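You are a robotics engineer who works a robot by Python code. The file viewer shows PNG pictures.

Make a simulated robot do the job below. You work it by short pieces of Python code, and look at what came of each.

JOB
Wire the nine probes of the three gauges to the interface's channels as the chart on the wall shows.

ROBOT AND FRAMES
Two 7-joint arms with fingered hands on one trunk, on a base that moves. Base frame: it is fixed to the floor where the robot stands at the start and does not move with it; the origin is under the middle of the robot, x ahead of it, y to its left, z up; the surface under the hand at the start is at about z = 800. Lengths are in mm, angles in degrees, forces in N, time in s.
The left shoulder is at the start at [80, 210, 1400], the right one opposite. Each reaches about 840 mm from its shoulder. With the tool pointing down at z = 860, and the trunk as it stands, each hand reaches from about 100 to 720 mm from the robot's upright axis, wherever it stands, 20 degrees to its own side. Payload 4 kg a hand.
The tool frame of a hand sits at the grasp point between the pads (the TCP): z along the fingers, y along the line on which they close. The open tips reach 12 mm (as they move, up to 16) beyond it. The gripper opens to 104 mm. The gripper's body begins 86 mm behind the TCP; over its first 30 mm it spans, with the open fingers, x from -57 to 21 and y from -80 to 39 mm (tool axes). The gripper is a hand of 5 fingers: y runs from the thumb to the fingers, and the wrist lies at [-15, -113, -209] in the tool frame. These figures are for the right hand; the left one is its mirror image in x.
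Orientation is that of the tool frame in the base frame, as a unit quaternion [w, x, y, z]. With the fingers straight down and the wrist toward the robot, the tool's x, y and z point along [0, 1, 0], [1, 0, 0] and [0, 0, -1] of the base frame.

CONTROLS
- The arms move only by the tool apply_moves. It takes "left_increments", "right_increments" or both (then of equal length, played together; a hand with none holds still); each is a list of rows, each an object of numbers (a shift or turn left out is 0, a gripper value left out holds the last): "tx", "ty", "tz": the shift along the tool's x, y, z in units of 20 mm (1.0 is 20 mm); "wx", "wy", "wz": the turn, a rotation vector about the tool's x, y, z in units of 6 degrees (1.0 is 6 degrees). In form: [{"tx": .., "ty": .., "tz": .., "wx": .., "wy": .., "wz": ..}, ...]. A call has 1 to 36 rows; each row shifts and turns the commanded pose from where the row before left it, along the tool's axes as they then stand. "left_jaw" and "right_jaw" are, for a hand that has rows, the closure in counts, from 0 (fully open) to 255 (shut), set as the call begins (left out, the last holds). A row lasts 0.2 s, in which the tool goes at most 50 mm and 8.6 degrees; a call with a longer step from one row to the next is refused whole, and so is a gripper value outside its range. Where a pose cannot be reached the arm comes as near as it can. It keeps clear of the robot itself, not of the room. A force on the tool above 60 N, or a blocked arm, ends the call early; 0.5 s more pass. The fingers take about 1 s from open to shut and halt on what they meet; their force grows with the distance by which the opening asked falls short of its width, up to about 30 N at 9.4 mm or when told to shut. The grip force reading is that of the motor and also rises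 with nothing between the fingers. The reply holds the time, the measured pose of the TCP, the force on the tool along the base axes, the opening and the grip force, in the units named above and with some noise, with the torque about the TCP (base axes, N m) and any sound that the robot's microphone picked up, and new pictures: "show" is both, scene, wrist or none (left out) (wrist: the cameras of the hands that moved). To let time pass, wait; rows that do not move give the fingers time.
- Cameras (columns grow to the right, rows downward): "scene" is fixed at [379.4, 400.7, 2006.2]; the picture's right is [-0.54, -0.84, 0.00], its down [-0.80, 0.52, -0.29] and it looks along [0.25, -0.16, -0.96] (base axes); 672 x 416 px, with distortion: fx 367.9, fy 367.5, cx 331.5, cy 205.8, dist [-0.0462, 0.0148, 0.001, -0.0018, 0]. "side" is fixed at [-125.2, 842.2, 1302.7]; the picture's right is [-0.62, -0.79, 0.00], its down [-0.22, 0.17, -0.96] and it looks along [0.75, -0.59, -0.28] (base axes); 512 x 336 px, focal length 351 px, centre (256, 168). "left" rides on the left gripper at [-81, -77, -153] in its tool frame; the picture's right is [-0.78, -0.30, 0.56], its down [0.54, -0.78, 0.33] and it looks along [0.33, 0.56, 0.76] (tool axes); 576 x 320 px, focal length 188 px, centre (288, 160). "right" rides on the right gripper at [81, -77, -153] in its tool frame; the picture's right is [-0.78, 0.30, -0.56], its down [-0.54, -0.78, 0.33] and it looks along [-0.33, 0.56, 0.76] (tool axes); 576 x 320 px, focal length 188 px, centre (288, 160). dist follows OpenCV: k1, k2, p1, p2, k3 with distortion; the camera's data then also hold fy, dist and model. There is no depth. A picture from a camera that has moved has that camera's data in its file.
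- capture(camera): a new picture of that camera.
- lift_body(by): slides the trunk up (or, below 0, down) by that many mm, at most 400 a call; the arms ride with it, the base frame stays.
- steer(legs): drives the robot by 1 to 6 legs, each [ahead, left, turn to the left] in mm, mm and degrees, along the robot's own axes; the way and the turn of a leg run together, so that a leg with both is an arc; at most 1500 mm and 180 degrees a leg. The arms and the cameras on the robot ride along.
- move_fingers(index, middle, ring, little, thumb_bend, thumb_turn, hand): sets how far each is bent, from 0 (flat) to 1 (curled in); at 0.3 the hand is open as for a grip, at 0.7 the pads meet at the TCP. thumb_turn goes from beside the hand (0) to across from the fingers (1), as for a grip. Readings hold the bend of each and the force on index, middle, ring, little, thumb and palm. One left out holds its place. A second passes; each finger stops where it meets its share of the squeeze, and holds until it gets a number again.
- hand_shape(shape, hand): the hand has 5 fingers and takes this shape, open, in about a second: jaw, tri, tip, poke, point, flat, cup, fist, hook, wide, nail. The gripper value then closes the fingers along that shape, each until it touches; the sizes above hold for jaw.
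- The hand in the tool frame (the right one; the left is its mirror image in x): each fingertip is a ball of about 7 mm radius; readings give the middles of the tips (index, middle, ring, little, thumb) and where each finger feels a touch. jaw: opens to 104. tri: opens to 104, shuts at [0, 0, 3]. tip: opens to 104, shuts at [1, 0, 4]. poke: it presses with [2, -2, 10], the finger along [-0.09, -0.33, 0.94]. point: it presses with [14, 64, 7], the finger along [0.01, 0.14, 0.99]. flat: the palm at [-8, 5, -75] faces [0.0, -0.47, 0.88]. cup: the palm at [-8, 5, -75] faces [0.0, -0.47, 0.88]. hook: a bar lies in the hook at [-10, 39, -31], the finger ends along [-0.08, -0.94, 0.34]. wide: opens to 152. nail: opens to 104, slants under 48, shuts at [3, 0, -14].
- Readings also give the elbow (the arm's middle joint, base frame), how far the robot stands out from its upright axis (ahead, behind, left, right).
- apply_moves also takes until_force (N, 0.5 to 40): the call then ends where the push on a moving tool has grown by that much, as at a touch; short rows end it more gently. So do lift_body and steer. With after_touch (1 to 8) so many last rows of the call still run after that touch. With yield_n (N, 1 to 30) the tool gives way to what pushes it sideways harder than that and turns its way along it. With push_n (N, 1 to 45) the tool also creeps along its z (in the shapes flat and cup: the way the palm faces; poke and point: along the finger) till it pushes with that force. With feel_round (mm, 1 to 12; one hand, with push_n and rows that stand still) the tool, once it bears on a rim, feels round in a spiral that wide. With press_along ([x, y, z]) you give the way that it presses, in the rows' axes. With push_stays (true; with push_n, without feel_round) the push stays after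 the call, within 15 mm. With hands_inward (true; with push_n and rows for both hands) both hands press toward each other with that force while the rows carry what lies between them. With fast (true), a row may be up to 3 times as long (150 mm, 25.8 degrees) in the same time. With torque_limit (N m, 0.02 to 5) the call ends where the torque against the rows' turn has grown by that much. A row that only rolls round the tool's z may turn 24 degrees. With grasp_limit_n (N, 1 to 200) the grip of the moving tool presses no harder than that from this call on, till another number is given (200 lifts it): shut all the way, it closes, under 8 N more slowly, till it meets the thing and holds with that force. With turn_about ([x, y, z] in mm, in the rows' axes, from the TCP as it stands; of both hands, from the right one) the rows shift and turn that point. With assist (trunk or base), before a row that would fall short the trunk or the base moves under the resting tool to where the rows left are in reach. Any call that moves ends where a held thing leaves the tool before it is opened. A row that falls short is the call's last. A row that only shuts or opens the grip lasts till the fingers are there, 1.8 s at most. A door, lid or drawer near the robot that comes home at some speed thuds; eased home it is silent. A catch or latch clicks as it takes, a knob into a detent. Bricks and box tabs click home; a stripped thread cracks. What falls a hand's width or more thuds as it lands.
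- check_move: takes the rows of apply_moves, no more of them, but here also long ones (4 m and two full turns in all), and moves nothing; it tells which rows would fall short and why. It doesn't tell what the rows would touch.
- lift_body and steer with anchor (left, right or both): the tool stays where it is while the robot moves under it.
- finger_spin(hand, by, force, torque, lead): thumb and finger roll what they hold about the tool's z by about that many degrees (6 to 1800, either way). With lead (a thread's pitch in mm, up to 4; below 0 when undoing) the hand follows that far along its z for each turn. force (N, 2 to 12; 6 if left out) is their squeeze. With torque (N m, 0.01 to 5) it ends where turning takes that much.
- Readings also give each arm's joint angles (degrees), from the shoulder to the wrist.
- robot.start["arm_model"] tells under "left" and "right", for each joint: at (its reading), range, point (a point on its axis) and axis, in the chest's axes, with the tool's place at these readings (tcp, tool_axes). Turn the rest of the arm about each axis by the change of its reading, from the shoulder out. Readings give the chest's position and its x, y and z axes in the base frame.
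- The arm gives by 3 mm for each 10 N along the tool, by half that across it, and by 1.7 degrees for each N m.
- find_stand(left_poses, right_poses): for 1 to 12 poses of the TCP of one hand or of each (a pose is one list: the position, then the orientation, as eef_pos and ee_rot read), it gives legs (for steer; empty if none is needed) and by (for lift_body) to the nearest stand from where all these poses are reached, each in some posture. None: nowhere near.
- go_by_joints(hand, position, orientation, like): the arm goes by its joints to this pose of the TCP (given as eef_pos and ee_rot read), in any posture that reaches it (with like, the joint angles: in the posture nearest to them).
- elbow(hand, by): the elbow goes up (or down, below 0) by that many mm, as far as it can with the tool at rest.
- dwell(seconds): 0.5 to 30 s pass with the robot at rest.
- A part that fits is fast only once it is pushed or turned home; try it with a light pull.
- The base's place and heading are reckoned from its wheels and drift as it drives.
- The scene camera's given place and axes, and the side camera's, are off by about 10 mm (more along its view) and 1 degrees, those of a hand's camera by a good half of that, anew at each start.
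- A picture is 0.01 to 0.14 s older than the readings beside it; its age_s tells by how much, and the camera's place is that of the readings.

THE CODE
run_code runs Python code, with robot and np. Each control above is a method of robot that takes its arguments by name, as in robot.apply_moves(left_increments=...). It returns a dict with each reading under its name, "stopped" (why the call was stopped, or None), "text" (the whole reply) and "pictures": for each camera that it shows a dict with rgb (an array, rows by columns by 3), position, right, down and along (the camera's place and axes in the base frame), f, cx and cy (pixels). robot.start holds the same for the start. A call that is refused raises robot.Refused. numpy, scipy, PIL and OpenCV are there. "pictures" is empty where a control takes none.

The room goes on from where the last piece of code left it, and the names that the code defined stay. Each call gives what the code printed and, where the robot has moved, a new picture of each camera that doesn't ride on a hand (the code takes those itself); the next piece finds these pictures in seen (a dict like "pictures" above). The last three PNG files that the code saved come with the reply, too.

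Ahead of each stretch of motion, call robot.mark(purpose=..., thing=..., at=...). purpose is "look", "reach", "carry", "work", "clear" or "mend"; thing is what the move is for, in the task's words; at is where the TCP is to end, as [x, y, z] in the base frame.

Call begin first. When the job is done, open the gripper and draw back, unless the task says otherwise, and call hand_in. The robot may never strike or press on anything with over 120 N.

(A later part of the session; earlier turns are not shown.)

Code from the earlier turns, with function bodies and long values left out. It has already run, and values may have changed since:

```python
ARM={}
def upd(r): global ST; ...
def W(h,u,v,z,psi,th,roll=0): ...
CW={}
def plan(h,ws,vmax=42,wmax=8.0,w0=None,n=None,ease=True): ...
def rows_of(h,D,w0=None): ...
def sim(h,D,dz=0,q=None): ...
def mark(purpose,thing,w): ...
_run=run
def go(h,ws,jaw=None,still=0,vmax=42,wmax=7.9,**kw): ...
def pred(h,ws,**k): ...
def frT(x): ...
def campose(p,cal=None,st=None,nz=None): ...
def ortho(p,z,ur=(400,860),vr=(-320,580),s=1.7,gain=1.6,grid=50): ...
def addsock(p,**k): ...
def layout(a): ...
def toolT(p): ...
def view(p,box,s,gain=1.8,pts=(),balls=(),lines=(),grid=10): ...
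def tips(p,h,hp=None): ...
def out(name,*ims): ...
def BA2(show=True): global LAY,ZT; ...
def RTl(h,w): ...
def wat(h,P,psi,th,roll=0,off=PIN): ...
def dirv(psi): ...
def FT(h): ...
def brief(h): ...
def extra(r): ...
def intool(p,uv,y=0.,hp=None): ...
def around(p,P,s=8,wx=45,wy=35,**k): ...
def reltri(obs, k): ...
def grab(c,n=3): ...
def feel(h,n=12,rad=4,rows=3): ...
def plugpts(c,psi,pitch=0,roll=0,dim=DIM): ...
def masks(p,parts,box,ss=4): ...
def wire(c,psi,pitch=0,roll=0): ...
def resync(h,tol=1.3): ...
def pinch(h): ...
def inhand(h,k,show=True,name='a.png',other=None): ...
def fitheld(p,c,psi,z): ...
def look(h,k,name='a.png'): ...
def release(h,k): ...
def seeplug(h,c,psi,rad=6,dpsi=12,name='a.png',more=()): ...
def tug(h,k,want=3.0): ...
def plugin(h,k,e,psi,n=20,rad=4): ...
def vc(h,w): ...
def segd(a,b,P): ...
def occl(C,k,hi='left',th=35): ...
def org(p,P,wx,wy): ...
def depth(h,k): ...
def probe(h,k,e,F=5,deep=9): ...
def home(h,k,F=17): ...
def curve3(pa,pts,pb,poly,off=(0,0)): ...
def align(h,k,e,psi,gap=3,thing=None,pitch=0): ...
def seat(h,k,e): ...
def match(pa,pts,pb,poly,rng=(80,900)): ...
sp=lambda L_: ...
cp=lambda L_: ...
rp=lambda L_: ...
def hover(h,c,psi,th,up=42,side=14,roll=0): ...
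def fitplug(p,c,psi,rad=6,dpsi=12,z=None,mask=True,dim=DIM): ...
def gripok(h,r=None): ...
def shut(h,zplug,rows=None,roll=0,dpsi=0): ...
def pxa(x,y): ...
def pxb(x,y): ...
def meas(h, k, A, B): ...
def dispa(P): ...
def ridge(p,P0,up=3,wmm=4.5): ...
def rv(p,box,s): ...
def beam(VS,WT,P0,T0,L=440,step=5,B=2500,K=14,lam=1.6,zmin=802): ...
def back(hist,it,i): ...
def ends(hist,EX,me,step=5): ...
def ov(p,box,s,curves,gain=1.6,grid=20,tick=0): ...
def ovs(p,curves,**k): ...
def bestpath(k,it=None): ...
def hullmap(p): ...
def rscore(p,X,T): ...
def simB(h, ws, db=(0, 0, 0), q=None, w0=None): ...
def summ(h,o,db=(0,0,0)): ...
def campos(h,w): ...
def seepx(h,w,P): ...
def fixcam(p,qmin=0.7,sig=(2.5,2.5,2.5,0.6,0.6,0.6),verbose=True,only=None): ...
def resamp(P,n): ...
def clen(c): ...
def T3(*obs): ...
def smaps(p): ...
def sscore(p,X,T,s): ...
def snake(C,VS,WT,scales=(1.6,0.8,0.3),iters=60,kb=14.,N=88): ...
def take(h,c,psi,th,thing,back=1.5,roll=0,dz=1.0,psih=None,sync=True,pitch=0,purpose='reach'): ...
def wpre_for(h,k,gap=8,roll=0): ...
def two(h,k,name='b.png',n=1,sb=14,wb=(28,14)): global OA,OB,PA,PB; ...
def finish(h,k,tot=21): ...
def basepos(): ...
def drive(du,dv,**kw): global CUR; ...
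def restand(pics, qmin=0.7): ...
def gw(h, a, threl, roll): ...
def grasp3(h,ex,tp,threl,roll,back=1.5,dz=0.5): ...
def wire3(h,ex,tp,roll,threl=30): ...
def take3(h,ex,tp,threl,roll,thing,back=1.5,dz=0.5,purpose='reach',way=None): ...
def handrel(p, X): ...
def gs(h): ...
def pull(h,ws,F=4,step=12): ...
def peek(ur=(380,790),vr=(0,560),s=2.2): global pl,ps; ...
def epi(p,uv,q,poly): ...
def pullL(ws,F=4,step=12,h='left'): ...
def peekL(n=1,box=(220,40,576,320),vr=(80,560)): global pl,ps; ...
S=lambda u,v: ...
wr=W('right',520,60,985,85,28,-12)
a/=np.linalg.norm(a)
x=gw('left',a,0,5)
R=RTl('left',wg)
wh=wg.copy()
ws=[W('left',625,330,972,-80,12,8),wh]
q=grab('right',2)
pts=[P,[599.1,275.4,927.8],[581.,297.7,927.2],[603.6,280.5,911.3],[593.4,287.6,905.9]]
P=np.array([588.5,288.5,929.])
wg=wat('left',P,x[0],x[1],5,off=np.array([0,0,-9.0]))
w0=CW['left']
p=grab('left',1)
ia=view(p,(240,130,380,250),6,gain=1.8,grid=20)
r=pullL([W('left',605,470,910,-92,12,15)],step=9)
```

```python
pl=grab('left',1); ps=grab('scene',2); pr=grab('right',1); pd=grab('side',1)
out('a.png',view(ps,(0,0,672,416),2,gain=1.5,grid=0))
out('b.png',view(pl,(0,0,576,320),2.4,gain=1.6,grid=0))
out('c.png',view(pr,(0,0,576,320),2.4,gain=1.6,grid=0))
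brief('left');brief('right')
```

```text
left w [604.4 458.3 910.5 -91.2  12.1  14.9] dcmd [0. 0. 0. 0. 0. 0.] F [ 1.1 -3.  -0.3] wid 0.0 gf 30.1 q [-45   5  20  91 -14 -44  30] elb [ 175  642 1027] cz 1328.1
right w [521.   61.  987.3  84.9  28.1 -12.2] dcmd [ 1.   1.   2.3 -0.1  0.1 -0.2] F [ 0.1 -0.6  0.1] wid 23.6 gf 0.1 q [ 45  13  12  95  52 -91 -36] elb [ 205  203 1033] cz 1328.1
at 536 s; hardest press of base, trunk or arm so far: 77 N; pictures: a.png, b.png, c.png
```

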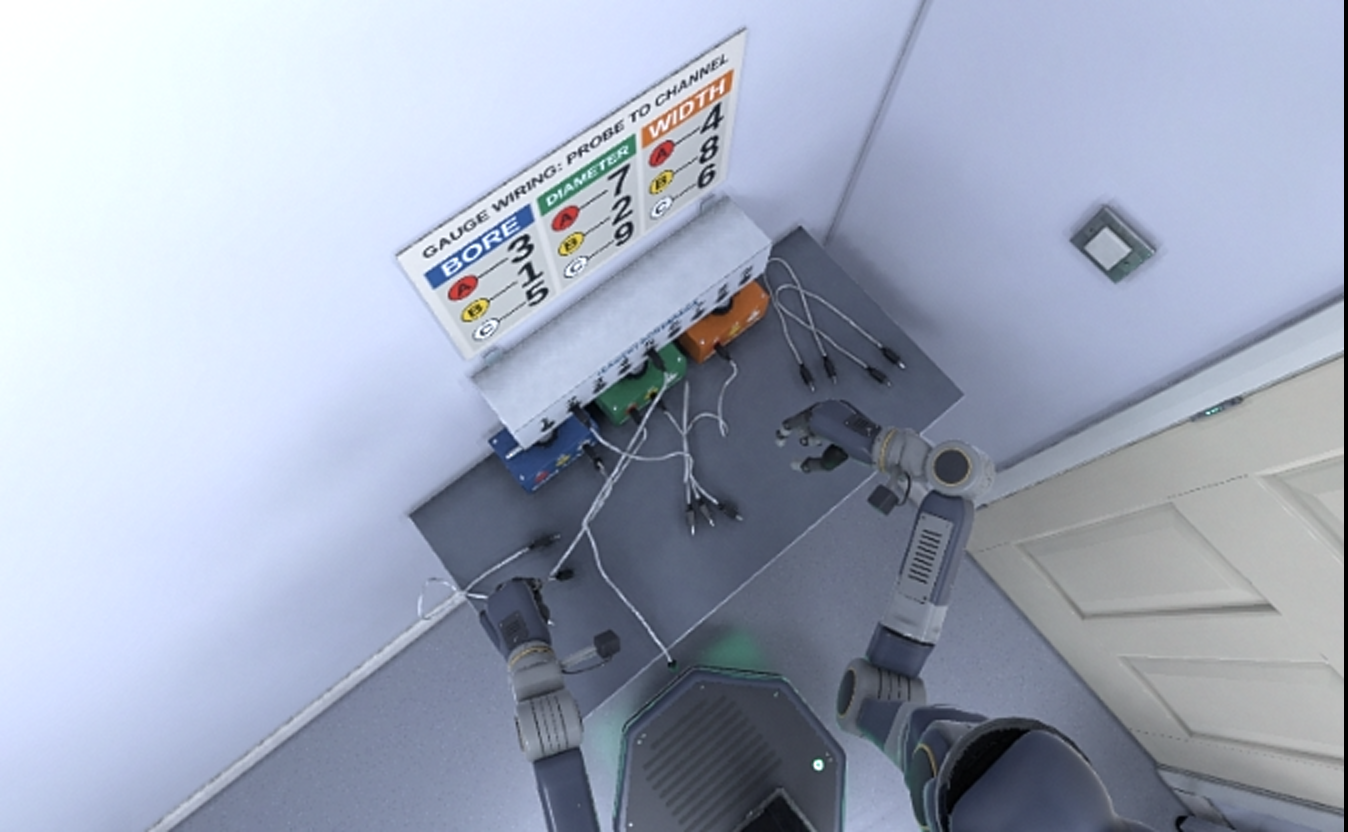

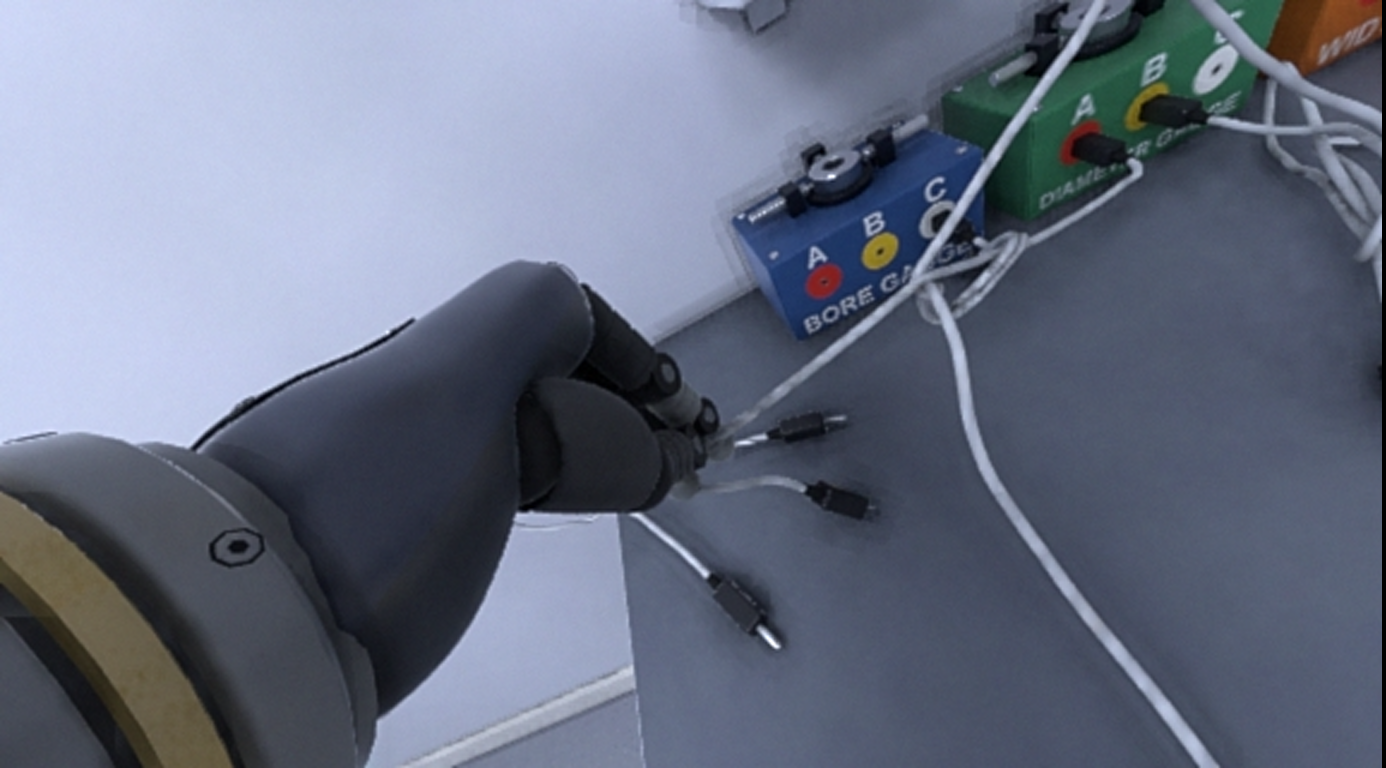

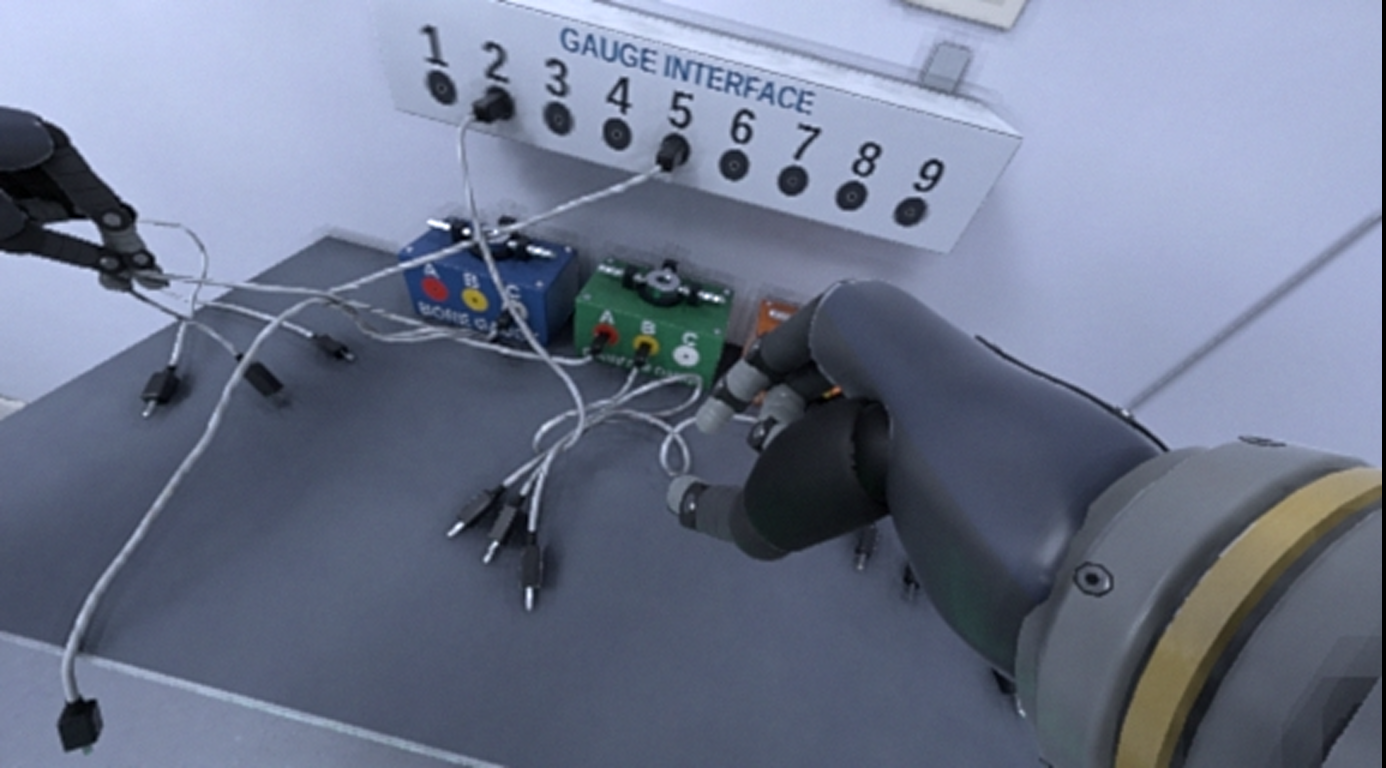

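```python
pl=grab('left',3); ps=grab('scene',3); pr=grab('right',3)
fixcam(pl);fixcam(pr)
out('a.png',view(pl,(340,60,490,170),9,gain=1.7,grid=10))
out('b.png',view(pr,(30,80,270,180),6,gain=1.7,grid=10))
out('c.png',ortho(ps,850,ur=(400,800),vr=(0,560),s=2.4,gain=1.6))
```

```text
left 4 nz [ 0.2 -0.5  0.3  0.1 -0.1 -0.1] rms 0.03
right 11 nz [ 0.8  0.4 -0.9  0.1  0.   0. ] rms 0.07
at 536 s; hardest press of base, trunk or arm so far: 77 N; pictures: a.png, b.png, c.png
```

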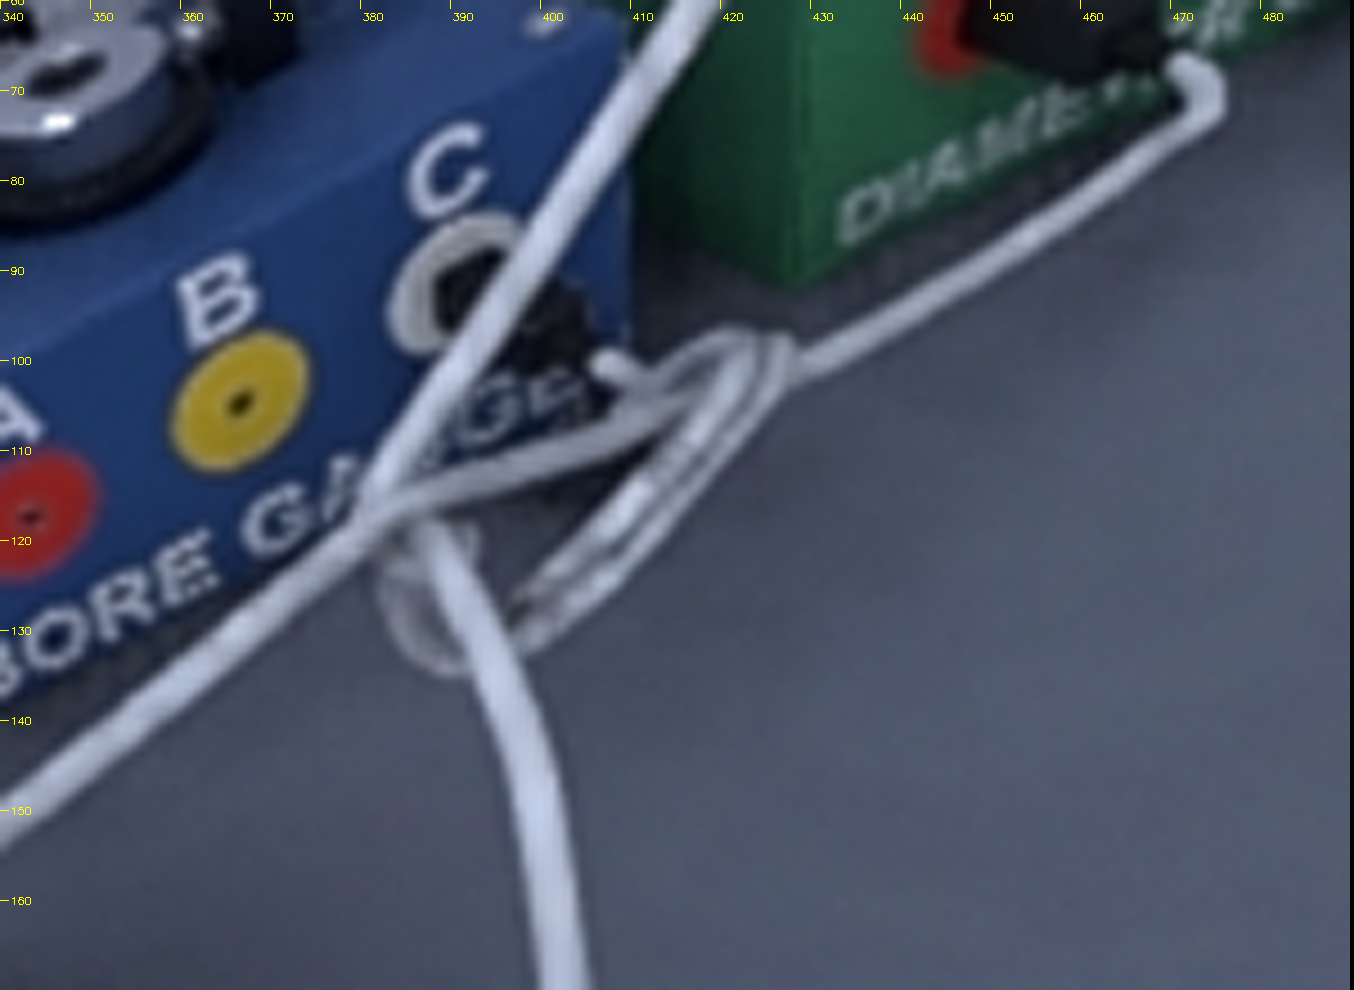

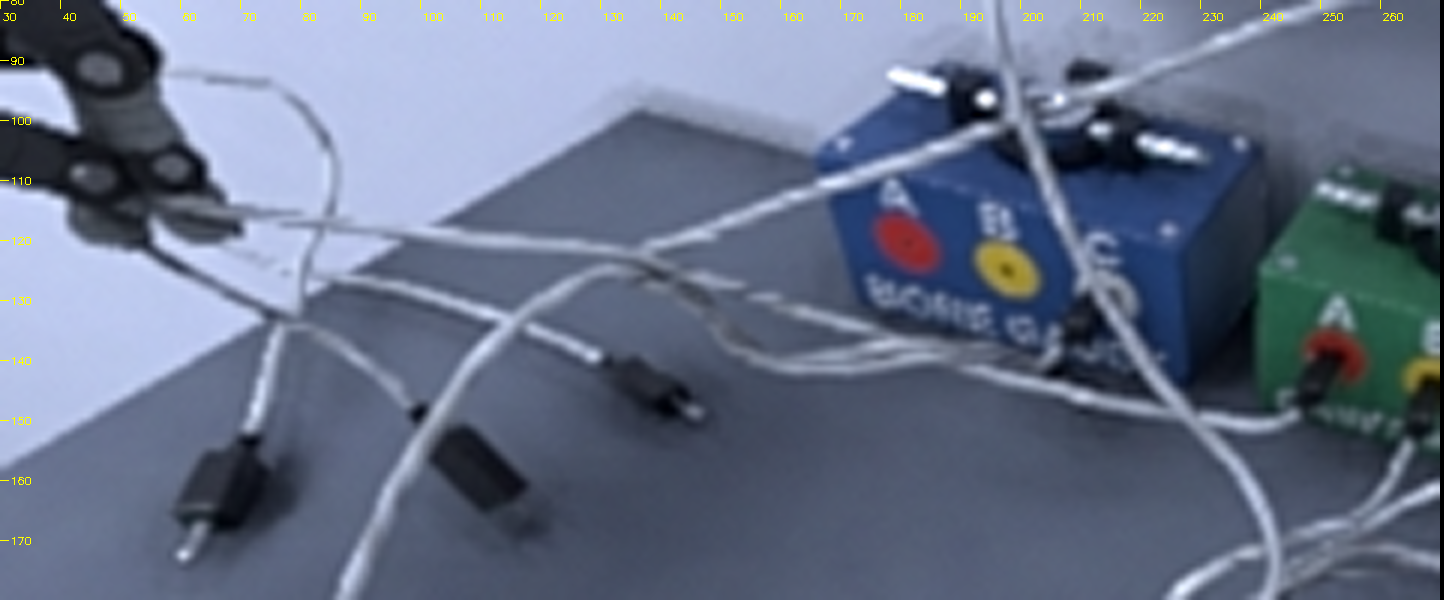

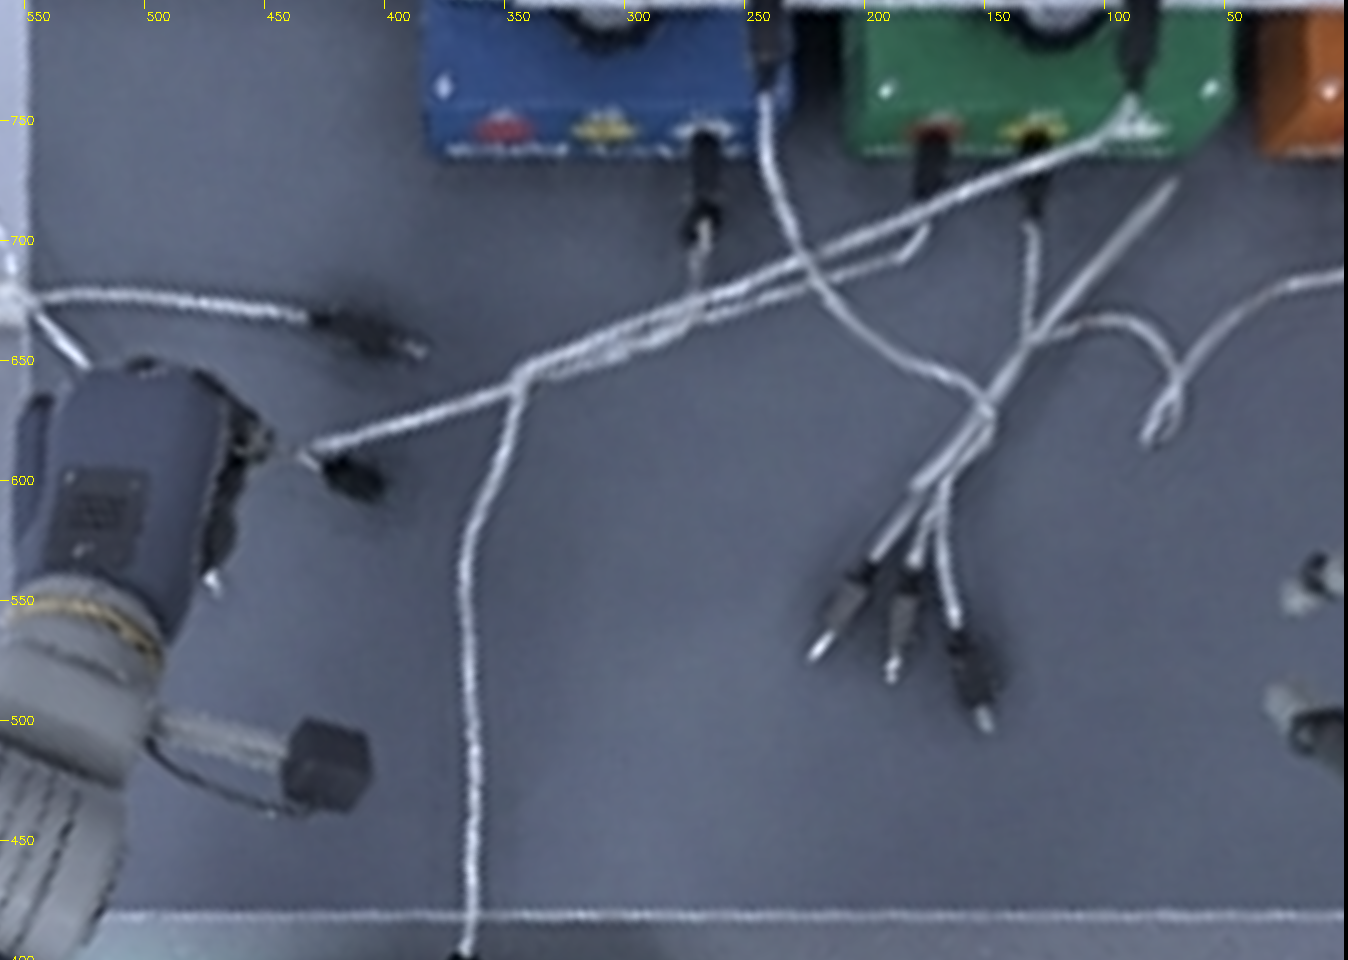

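```python
tailR=[(132,124),(125,126),(115,134),(105,147),(97,160),(88,180),(70,205),(50,235),(33,262),(28,285)]
for uv in [(389,121),(396,140),(402,165),(405,185),(417,210),(440,240),(470,280),(500,317)]:
    print(uv,epi(pl,uv,pr,tailR))
def segd(a,b,c,d):
    s=np.linspace(0,1,12)[:,None]; A=a+(b-a)*s; B=c+(d-c)*s; return np.linalg.norm(A[:,None]-B[None],axis=2).min()
def armpts(h,w,o): return [o[2],o[3],w[:3],campos(h,w)[0]]
def clearance(ol,Dl,orr,wr):
    m=1e9
    R_=armpts('right',wr,orr)
    for o,w in zip(ol,Dl):
        L_=armpts('left',w,o)
        for a,b in [(0,1),(1,2),(1,3)]:
            for c,d in [(0,1),(1,2),(1,3)]: m=min(m,segd(L_[a],L_[b],R_[c],R_[d]))
    return m
orr=sim('right',[CW['right']])[-1]; print('right',orr[2],orr[3],campos('right',CW['right'])[0])
for psi in(-70,-50,-30):
    ws=[W('left',578,440,950,-88,12,15),W('left',540,385,985,-80,12,12),W('left',510,335,975,psi-10,12,5),W('left',480,318,915,psi,12,0),W('left',468,312,830,psi,12,-8)]
    o=pred('left',ws); print(psi,clearance(o,plan('left',ws),orr,CW['right']))
```

```text
(389, 121) (array([618.1, 346.5, 914.5]), 0.2)
(396, 140) (array([598.6, 353.1, 909.3]), 0.4)
(402, 165) (array([581.7, 359.9, 896.7]), 0.1)
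(405, 185) (array([570.3, 365.5, 885.1]), 0.1)
(417, 210) (array([553. , 367.7, 871.5]), 0.3)
(440, 240) (array([530.6, 365.4, 857.8]), 0.2)
(470, 280) (array([503.7, 364.7, 847.4]), 0.4)
(500, 317) (array([482.4, 363.5, 840.8]), 0.4)
right [ 207.5  197.3 1030.9] [ 362.8  -38.1 1135.1] [ 409.1   69.4 1138.3]
 pred left n 10 q [-61.6  17.2   5.5  70.9 -28.6 -72.   85.7] err 0.0 minmargin 32 elb [ 200.8  586.9 1036.2] elb vmin 579 elb zmin 1028 wrist [ 368.9  337.8 1045.3]
-70 185.93242519689724
 pred left n 11 q [-68.2  23.2  11.7  63.6 -35.2 -80.9 105.7] err 0.0 minmargin 21 elb [ 202.7  554.8 1045. ] elb vmin 540 elb zmin 1028 wrist [ 366.1  302.3 1045.3]
-50 174.9000841899011
 pred left n 14 q [-75.4  31.7  25.8  53.7 -44.1 -86.7 122. ] err 0.0 minmargin 12 elb [ 197.   509.3 1063.7] elb vmin 492 elb zmin 1028 wrist [ 375.5  268.  1045.3]
-30 172.47653849870272
at 536 s; hardest press of base, trunk or arm so far: 77 N; pictures: none, as the robot has not moved
```

```python
ws=[W('left',575,442,950,-88,12,15),W('left',532,402,985,-82,12,12),W('left',502,345,985,-70,12,6),W('left',486,315,945,-60,12,0)]
mark('mend',"DIAMETER A's lead: lay its free end clear of the others",W('left',470,308,830,-60,12,-8))
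r=go('left',ws,vmax=22)
pl=grab('left',1); ps=grab('scene',1); pr=grab('right',1)
out('a.png',view(pl,(220,0,576,320),3,gain=1.6,grid=20))
out('b.png',view(pr,(0,20,330,320),3.5,gain=1.6,grid=20))
out('c.png',ortho(ps,830,ur=(400,800),vr=(0,560),s=2.2,gain=1.6))
```

```text
left w [484.9 316.2 943.5 -60.1  12.2  -0.2] dcmd [-1.1  1.2 -1.5 -0.1  0.2 -0.2] F [-0.5 -1.   0. ] wid 0.0 gf 29.8 q [-67  24   8  82 -40 -92  87] elb [ 208  555 1046] cz 1328.1
at 540 s; hardest press of base, trunk or arm so far: 77 N; pictures: scene, side, a.png, b.png, c.png
```

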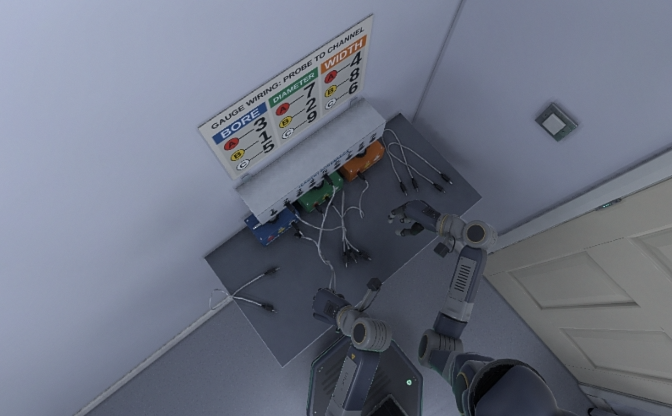

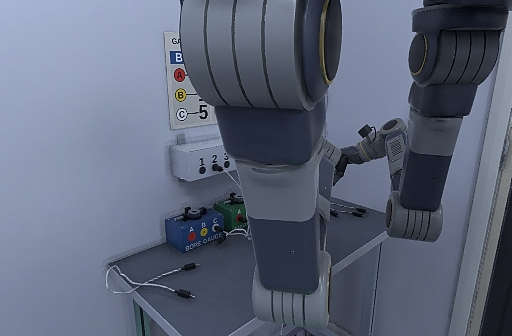

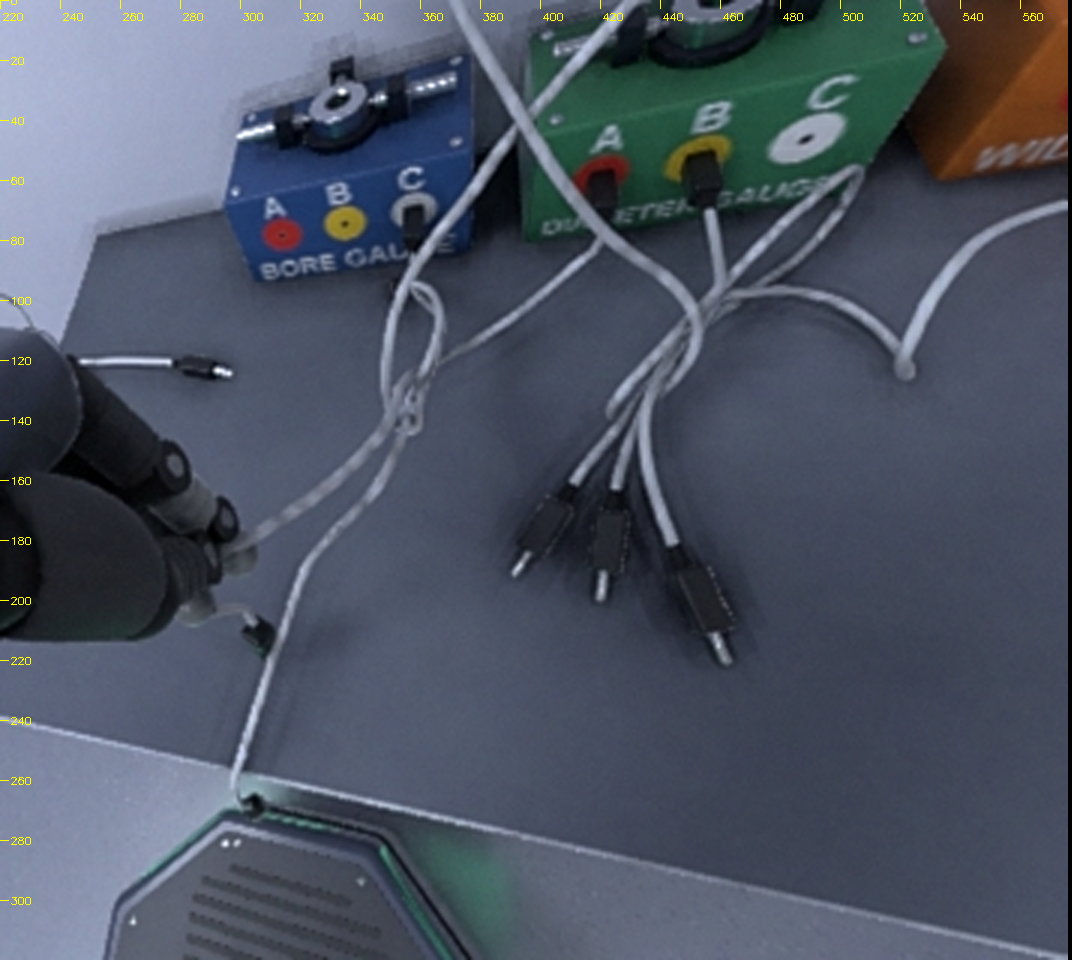

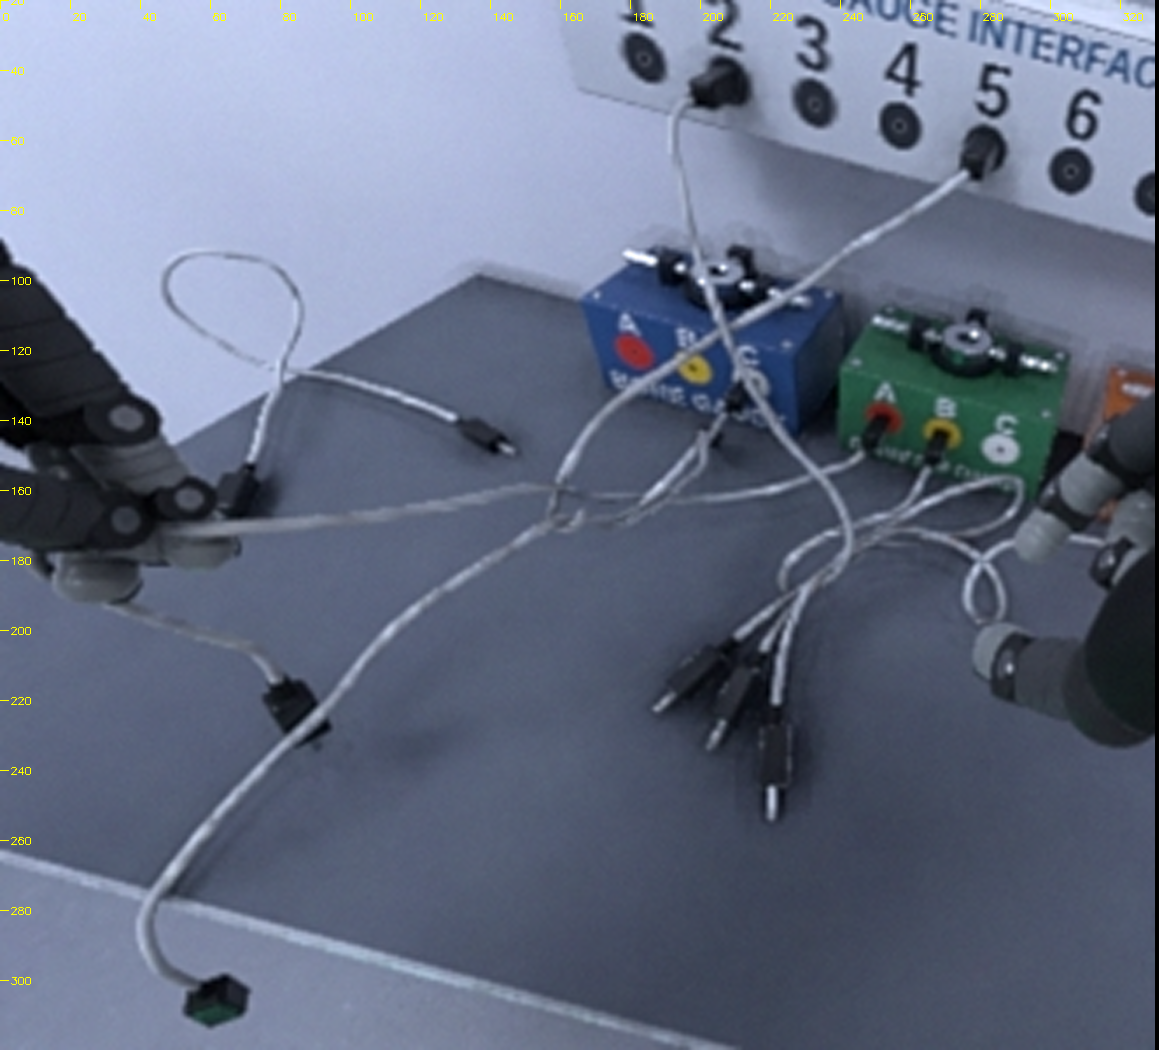

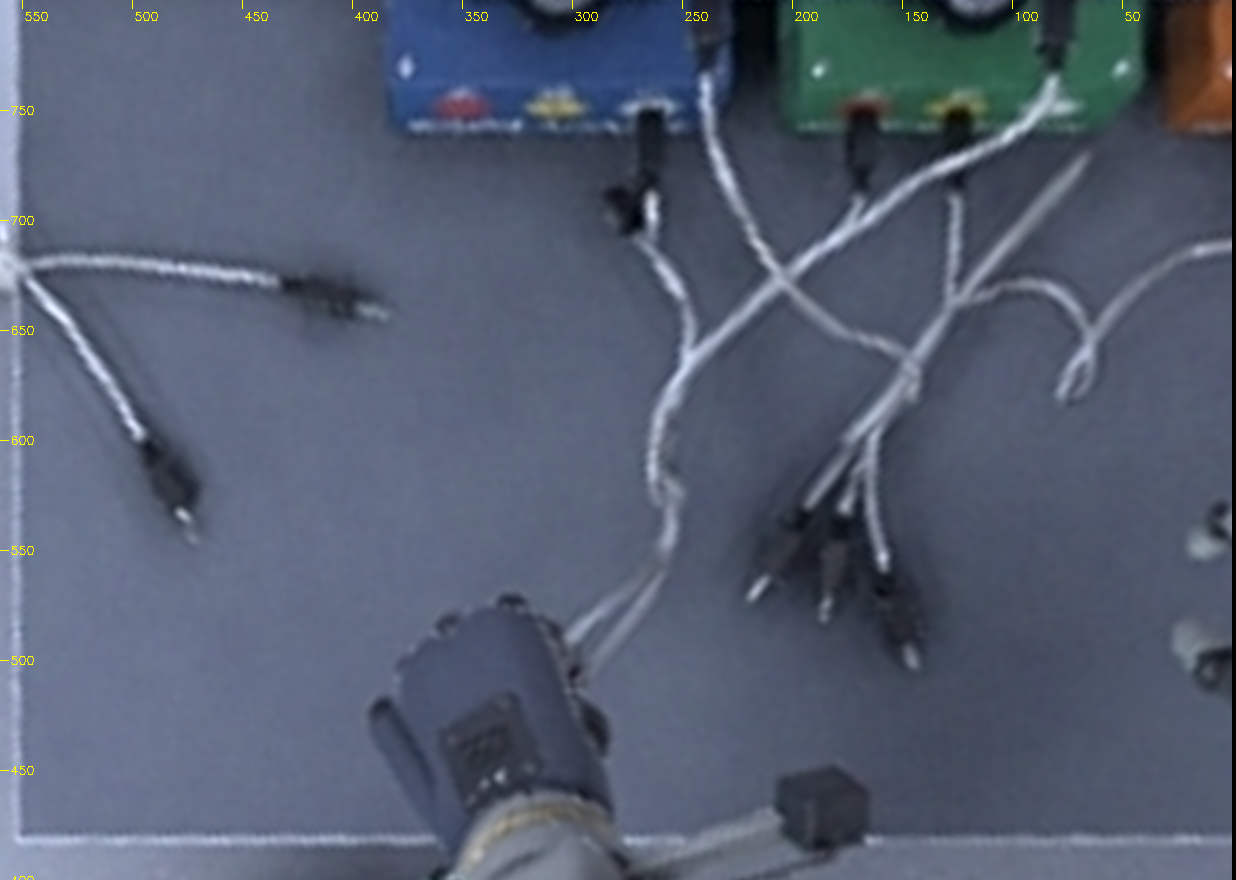

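```python
pl=grab('left',2); pr=grab('right',2); ps=grab('scene',2); fixcam(pl); fixcam(pr)
out('a.png',view(pl,(325,75,395,175),10,gain=1.7,grid=10),view(pr,(140,125,215,185),10,gain=1.7,grid=10))
print('Q2 exit',end=' ');T3((pl,(303,206)),(pr,(79,214)))
print('Q2 nose',end=' ');T3((pl,(309,216)),(pr,(88,230)))
print('L1a',end=' ');T3((pl,(304,268)),(pr,(62,306)))
tailR=[(158,169),(140,180),(120,193),(108,204),(92,224),(70,245),(55,261),(43,278),(41,288),(45,297),(54,302)]
for uv in [(353,148),(345,164),(333,176),(321,190),(315,210),(309,222),(303,243),(298,258)]:
    print(uv,epi(pl,uv,pr,tailR))
L3R=[(50,170),(80,169),(110,166),(135,162),(152,158.5),(165,161),(185,163),(210,161),(235,154),(246,149)]
for uv in [(302,179),(320,166),(340,149),(352,130),(368,118),(390,106),(410,90)]:
    print('L3',uv,epi(pl,uv,pr,L3R))
```

```text
left 4 nz [ 0.1  0.3 -1.1  0.1  0.3  0. ] rms 0.04
right 11 nz [ 0.6  0.5 -0.9  0.1  0.1  0. ] rms 0.09
Q2 exit [484.8 331.1 857.4] [np.float64(0.6), np.float64(0.8)]
Q2 nose [477.6 331.5 822.3] [np.float64(0.4), np.float64(0.6)]
L1a [395.5 366.8 695.9] [np.float64(0.3), np.float64(0.6)]
(353, 148) (array([554.5, 265. , 894. ]), 0.1)
(345, 164) (array([533.5, 273.6, 892.8]), 0.3)
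(333, 176) (array([522. , 288.9, 881.3]), 0.3)
(321, 190) (array([508.7, 307.2, 861.5]), 0.1)
(315, 210) (array([484.3, 317.3, 843.6]), 0.3)
(309, 222) (array([468.8, 328.1, 829.2]), 0.1)
(303, 243) (array([439.5, 336.2, 819.4]), 0.4)
(298, 258) (array([417.6, 347.5, 799. ]), 0.1)
L3 (302, 179) (array([491.9, 303.5, 950.7]), 0.2)
L3 (320, 166) (array([509.4, 290.6, 941.1]), 0.2)
L3 (340, 149) (array([534.7, 274.8, 928.5]), 0.1)
L3 (352, 130) (array([587.7, 268.1, 884. ]), 0.1)
L3 (368, 118) (array([641.9, 249. , 835.6]), 0.0)
L3 (390, 106) (array([656.3, 217.4, 842.1]), 0.1)
L3 (410, 90) (array([680.4, 189.6, 845.6]), 0.1)
at 540 s; hardest press of base, trunk or arm so far: 77 N; pictures: a.png
```

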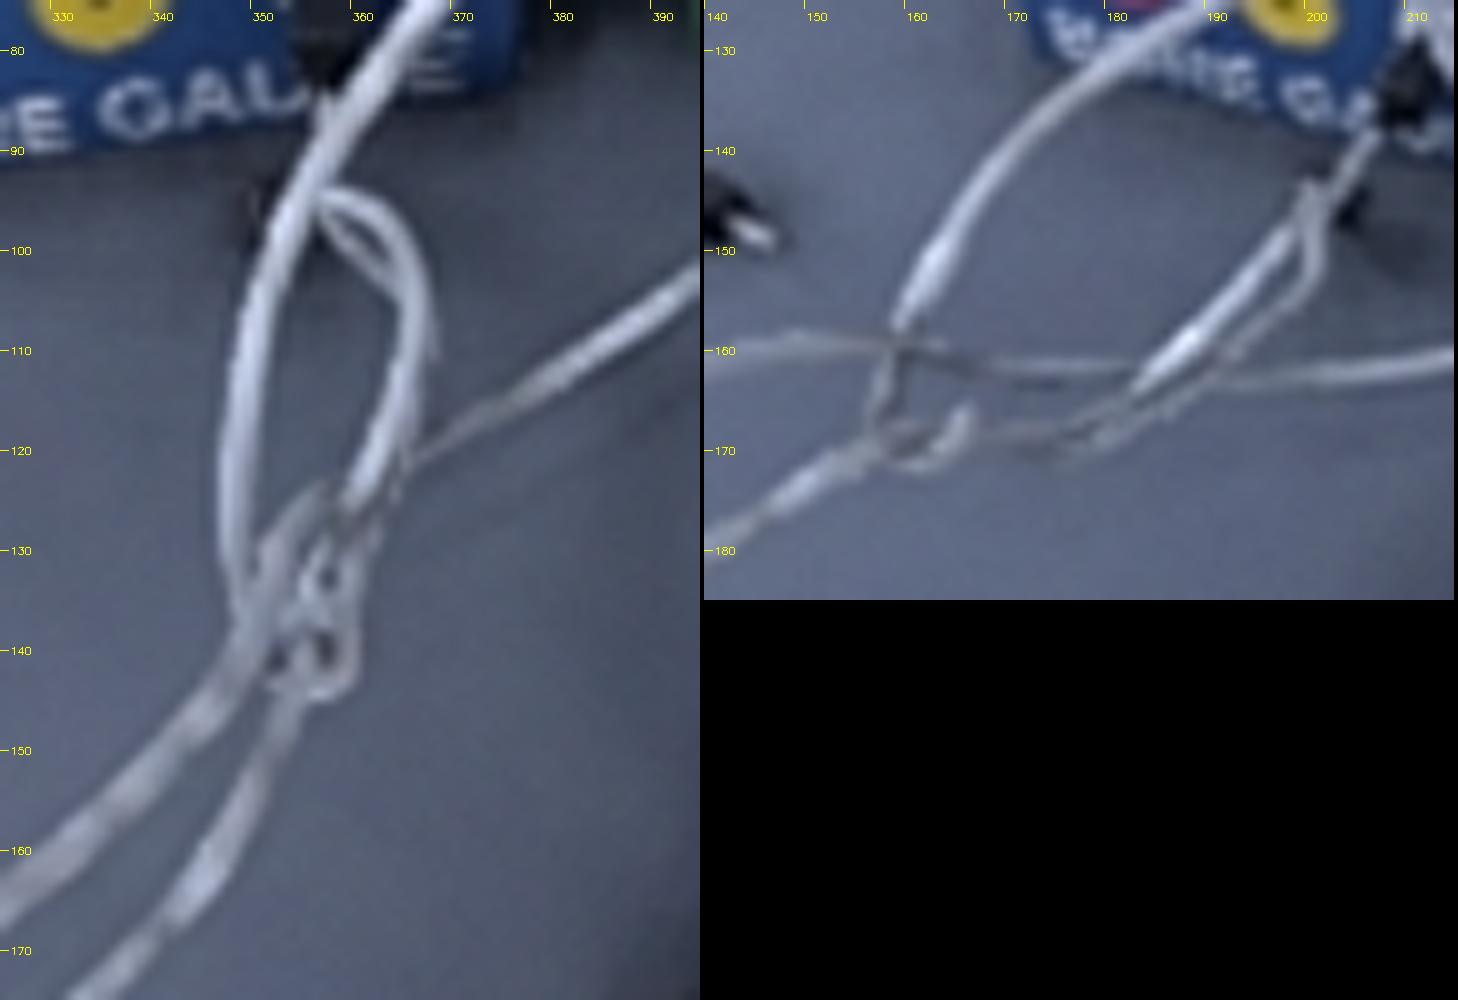

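```python
ws=[W('left',478,300,1005,-62,20,-4),W('left',474,248,1000,-62,26,-8),W('left',474,238,955,-60,26,-8)]
o=pred('left',ws); print(clearance(o,plan('left',ws),orr,CW['right']))
ws2=ws+[W('left',500,245,895,-52,20,-8),W('left',520,250,840,-45,12,-8)]
o=pred('left',ws2); print(clearance(o,plan('left',ws2),orr,CW['right']))
print(ARM['left']['rng'])
print(robot.check_move(left_increments=rows_of('left',plan('left',ws2)))['text'])
```

```text
pred left n 6 q [-69.3  27.4   7.4  78.  -34.  -83.2  99.6] err 0.0 minmargin 20 elb [ 209.3  535.  1053.1] elb vmin 530 elb zmin 1047 wrist [ 346.   285.5 1150.5]
139.40876171847333
 pred left n 9 q [-63.1  42.9  10.9  36.3 -39.1 -76.4 113.1] err 0.0 minmargin 20 elb [ 251.6  477.9 1095.2] elb vmin 478 elb zmin 1047 wrist [ 419.3  231.5 1055.3]
122.87391750699784
[[-107.  107.]
 [ -66.  124.]
 [-147.  147.]
 [   2.  147.]
 [-164.  164.]
 [-115.  115.]
 [-172.  172.]]
every row is in reach
left fingertips at the last pose, as now bent (base frame): [[488.0, 294.0, 839.0], [468.0, 298.0, 840.0], [455.0, 328.0, 899.0], [444.0, 335.0, 902.0], [484.0, 303.0, 840.0]]
at 540 s; hardest press of base, trunk or arm so far: 77 N; pictures: scene, side
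```

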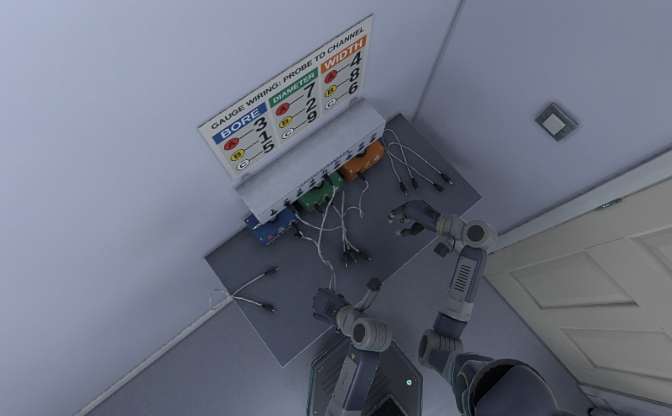

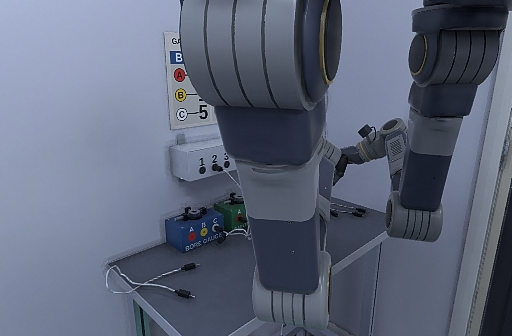

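```python
ws=[W('left',482,306,1003,-62,20,-4),W('left',482,262,1006,-62,25,-8),W('left',480,236,975,-60,26,-8)]
r=go('left',ws,vmax=22)
def look3(bl=(220,0,576,320),br=(0,20,330,320),vr=(0,560),ur=(400,800),z=830,n=1):
    global pl,pr,ps
    pl=grab('left',n); ps=grab('scene',n); pr=grab('right',n)
    out('a.png',view(pl,bl,min(1300/(bl[2]-bl[0]),900/(bl[3]-bl[1])),gain=1.6,grid=20))
    out('b.png',view(pr,br,min(1300/(br[2]-br[0]),900/(br[3]-br[1])),gain=1.6,grid=20))
    out('c.png',ortho(ps,z,ur=ur,vr=vr,s=2.0,gain=1.6))
look3()
```

```text
left w [479.  238.2 974.3 -60.   26.2  -8.3] dcmd [-1.   2.2 -0.7  0.   0.2 -0.3] F [-0.2  0.5 -0.7] wid 0.0 gf 30.2 q [-71  29  10  80 -35 -85  97] elb [ 207  530 1057] cz 1328.3
at 543 s; hardest press of base, trunk or arm so far: 77 N; pictures: scene, side, a.png, b.png, c.png
```

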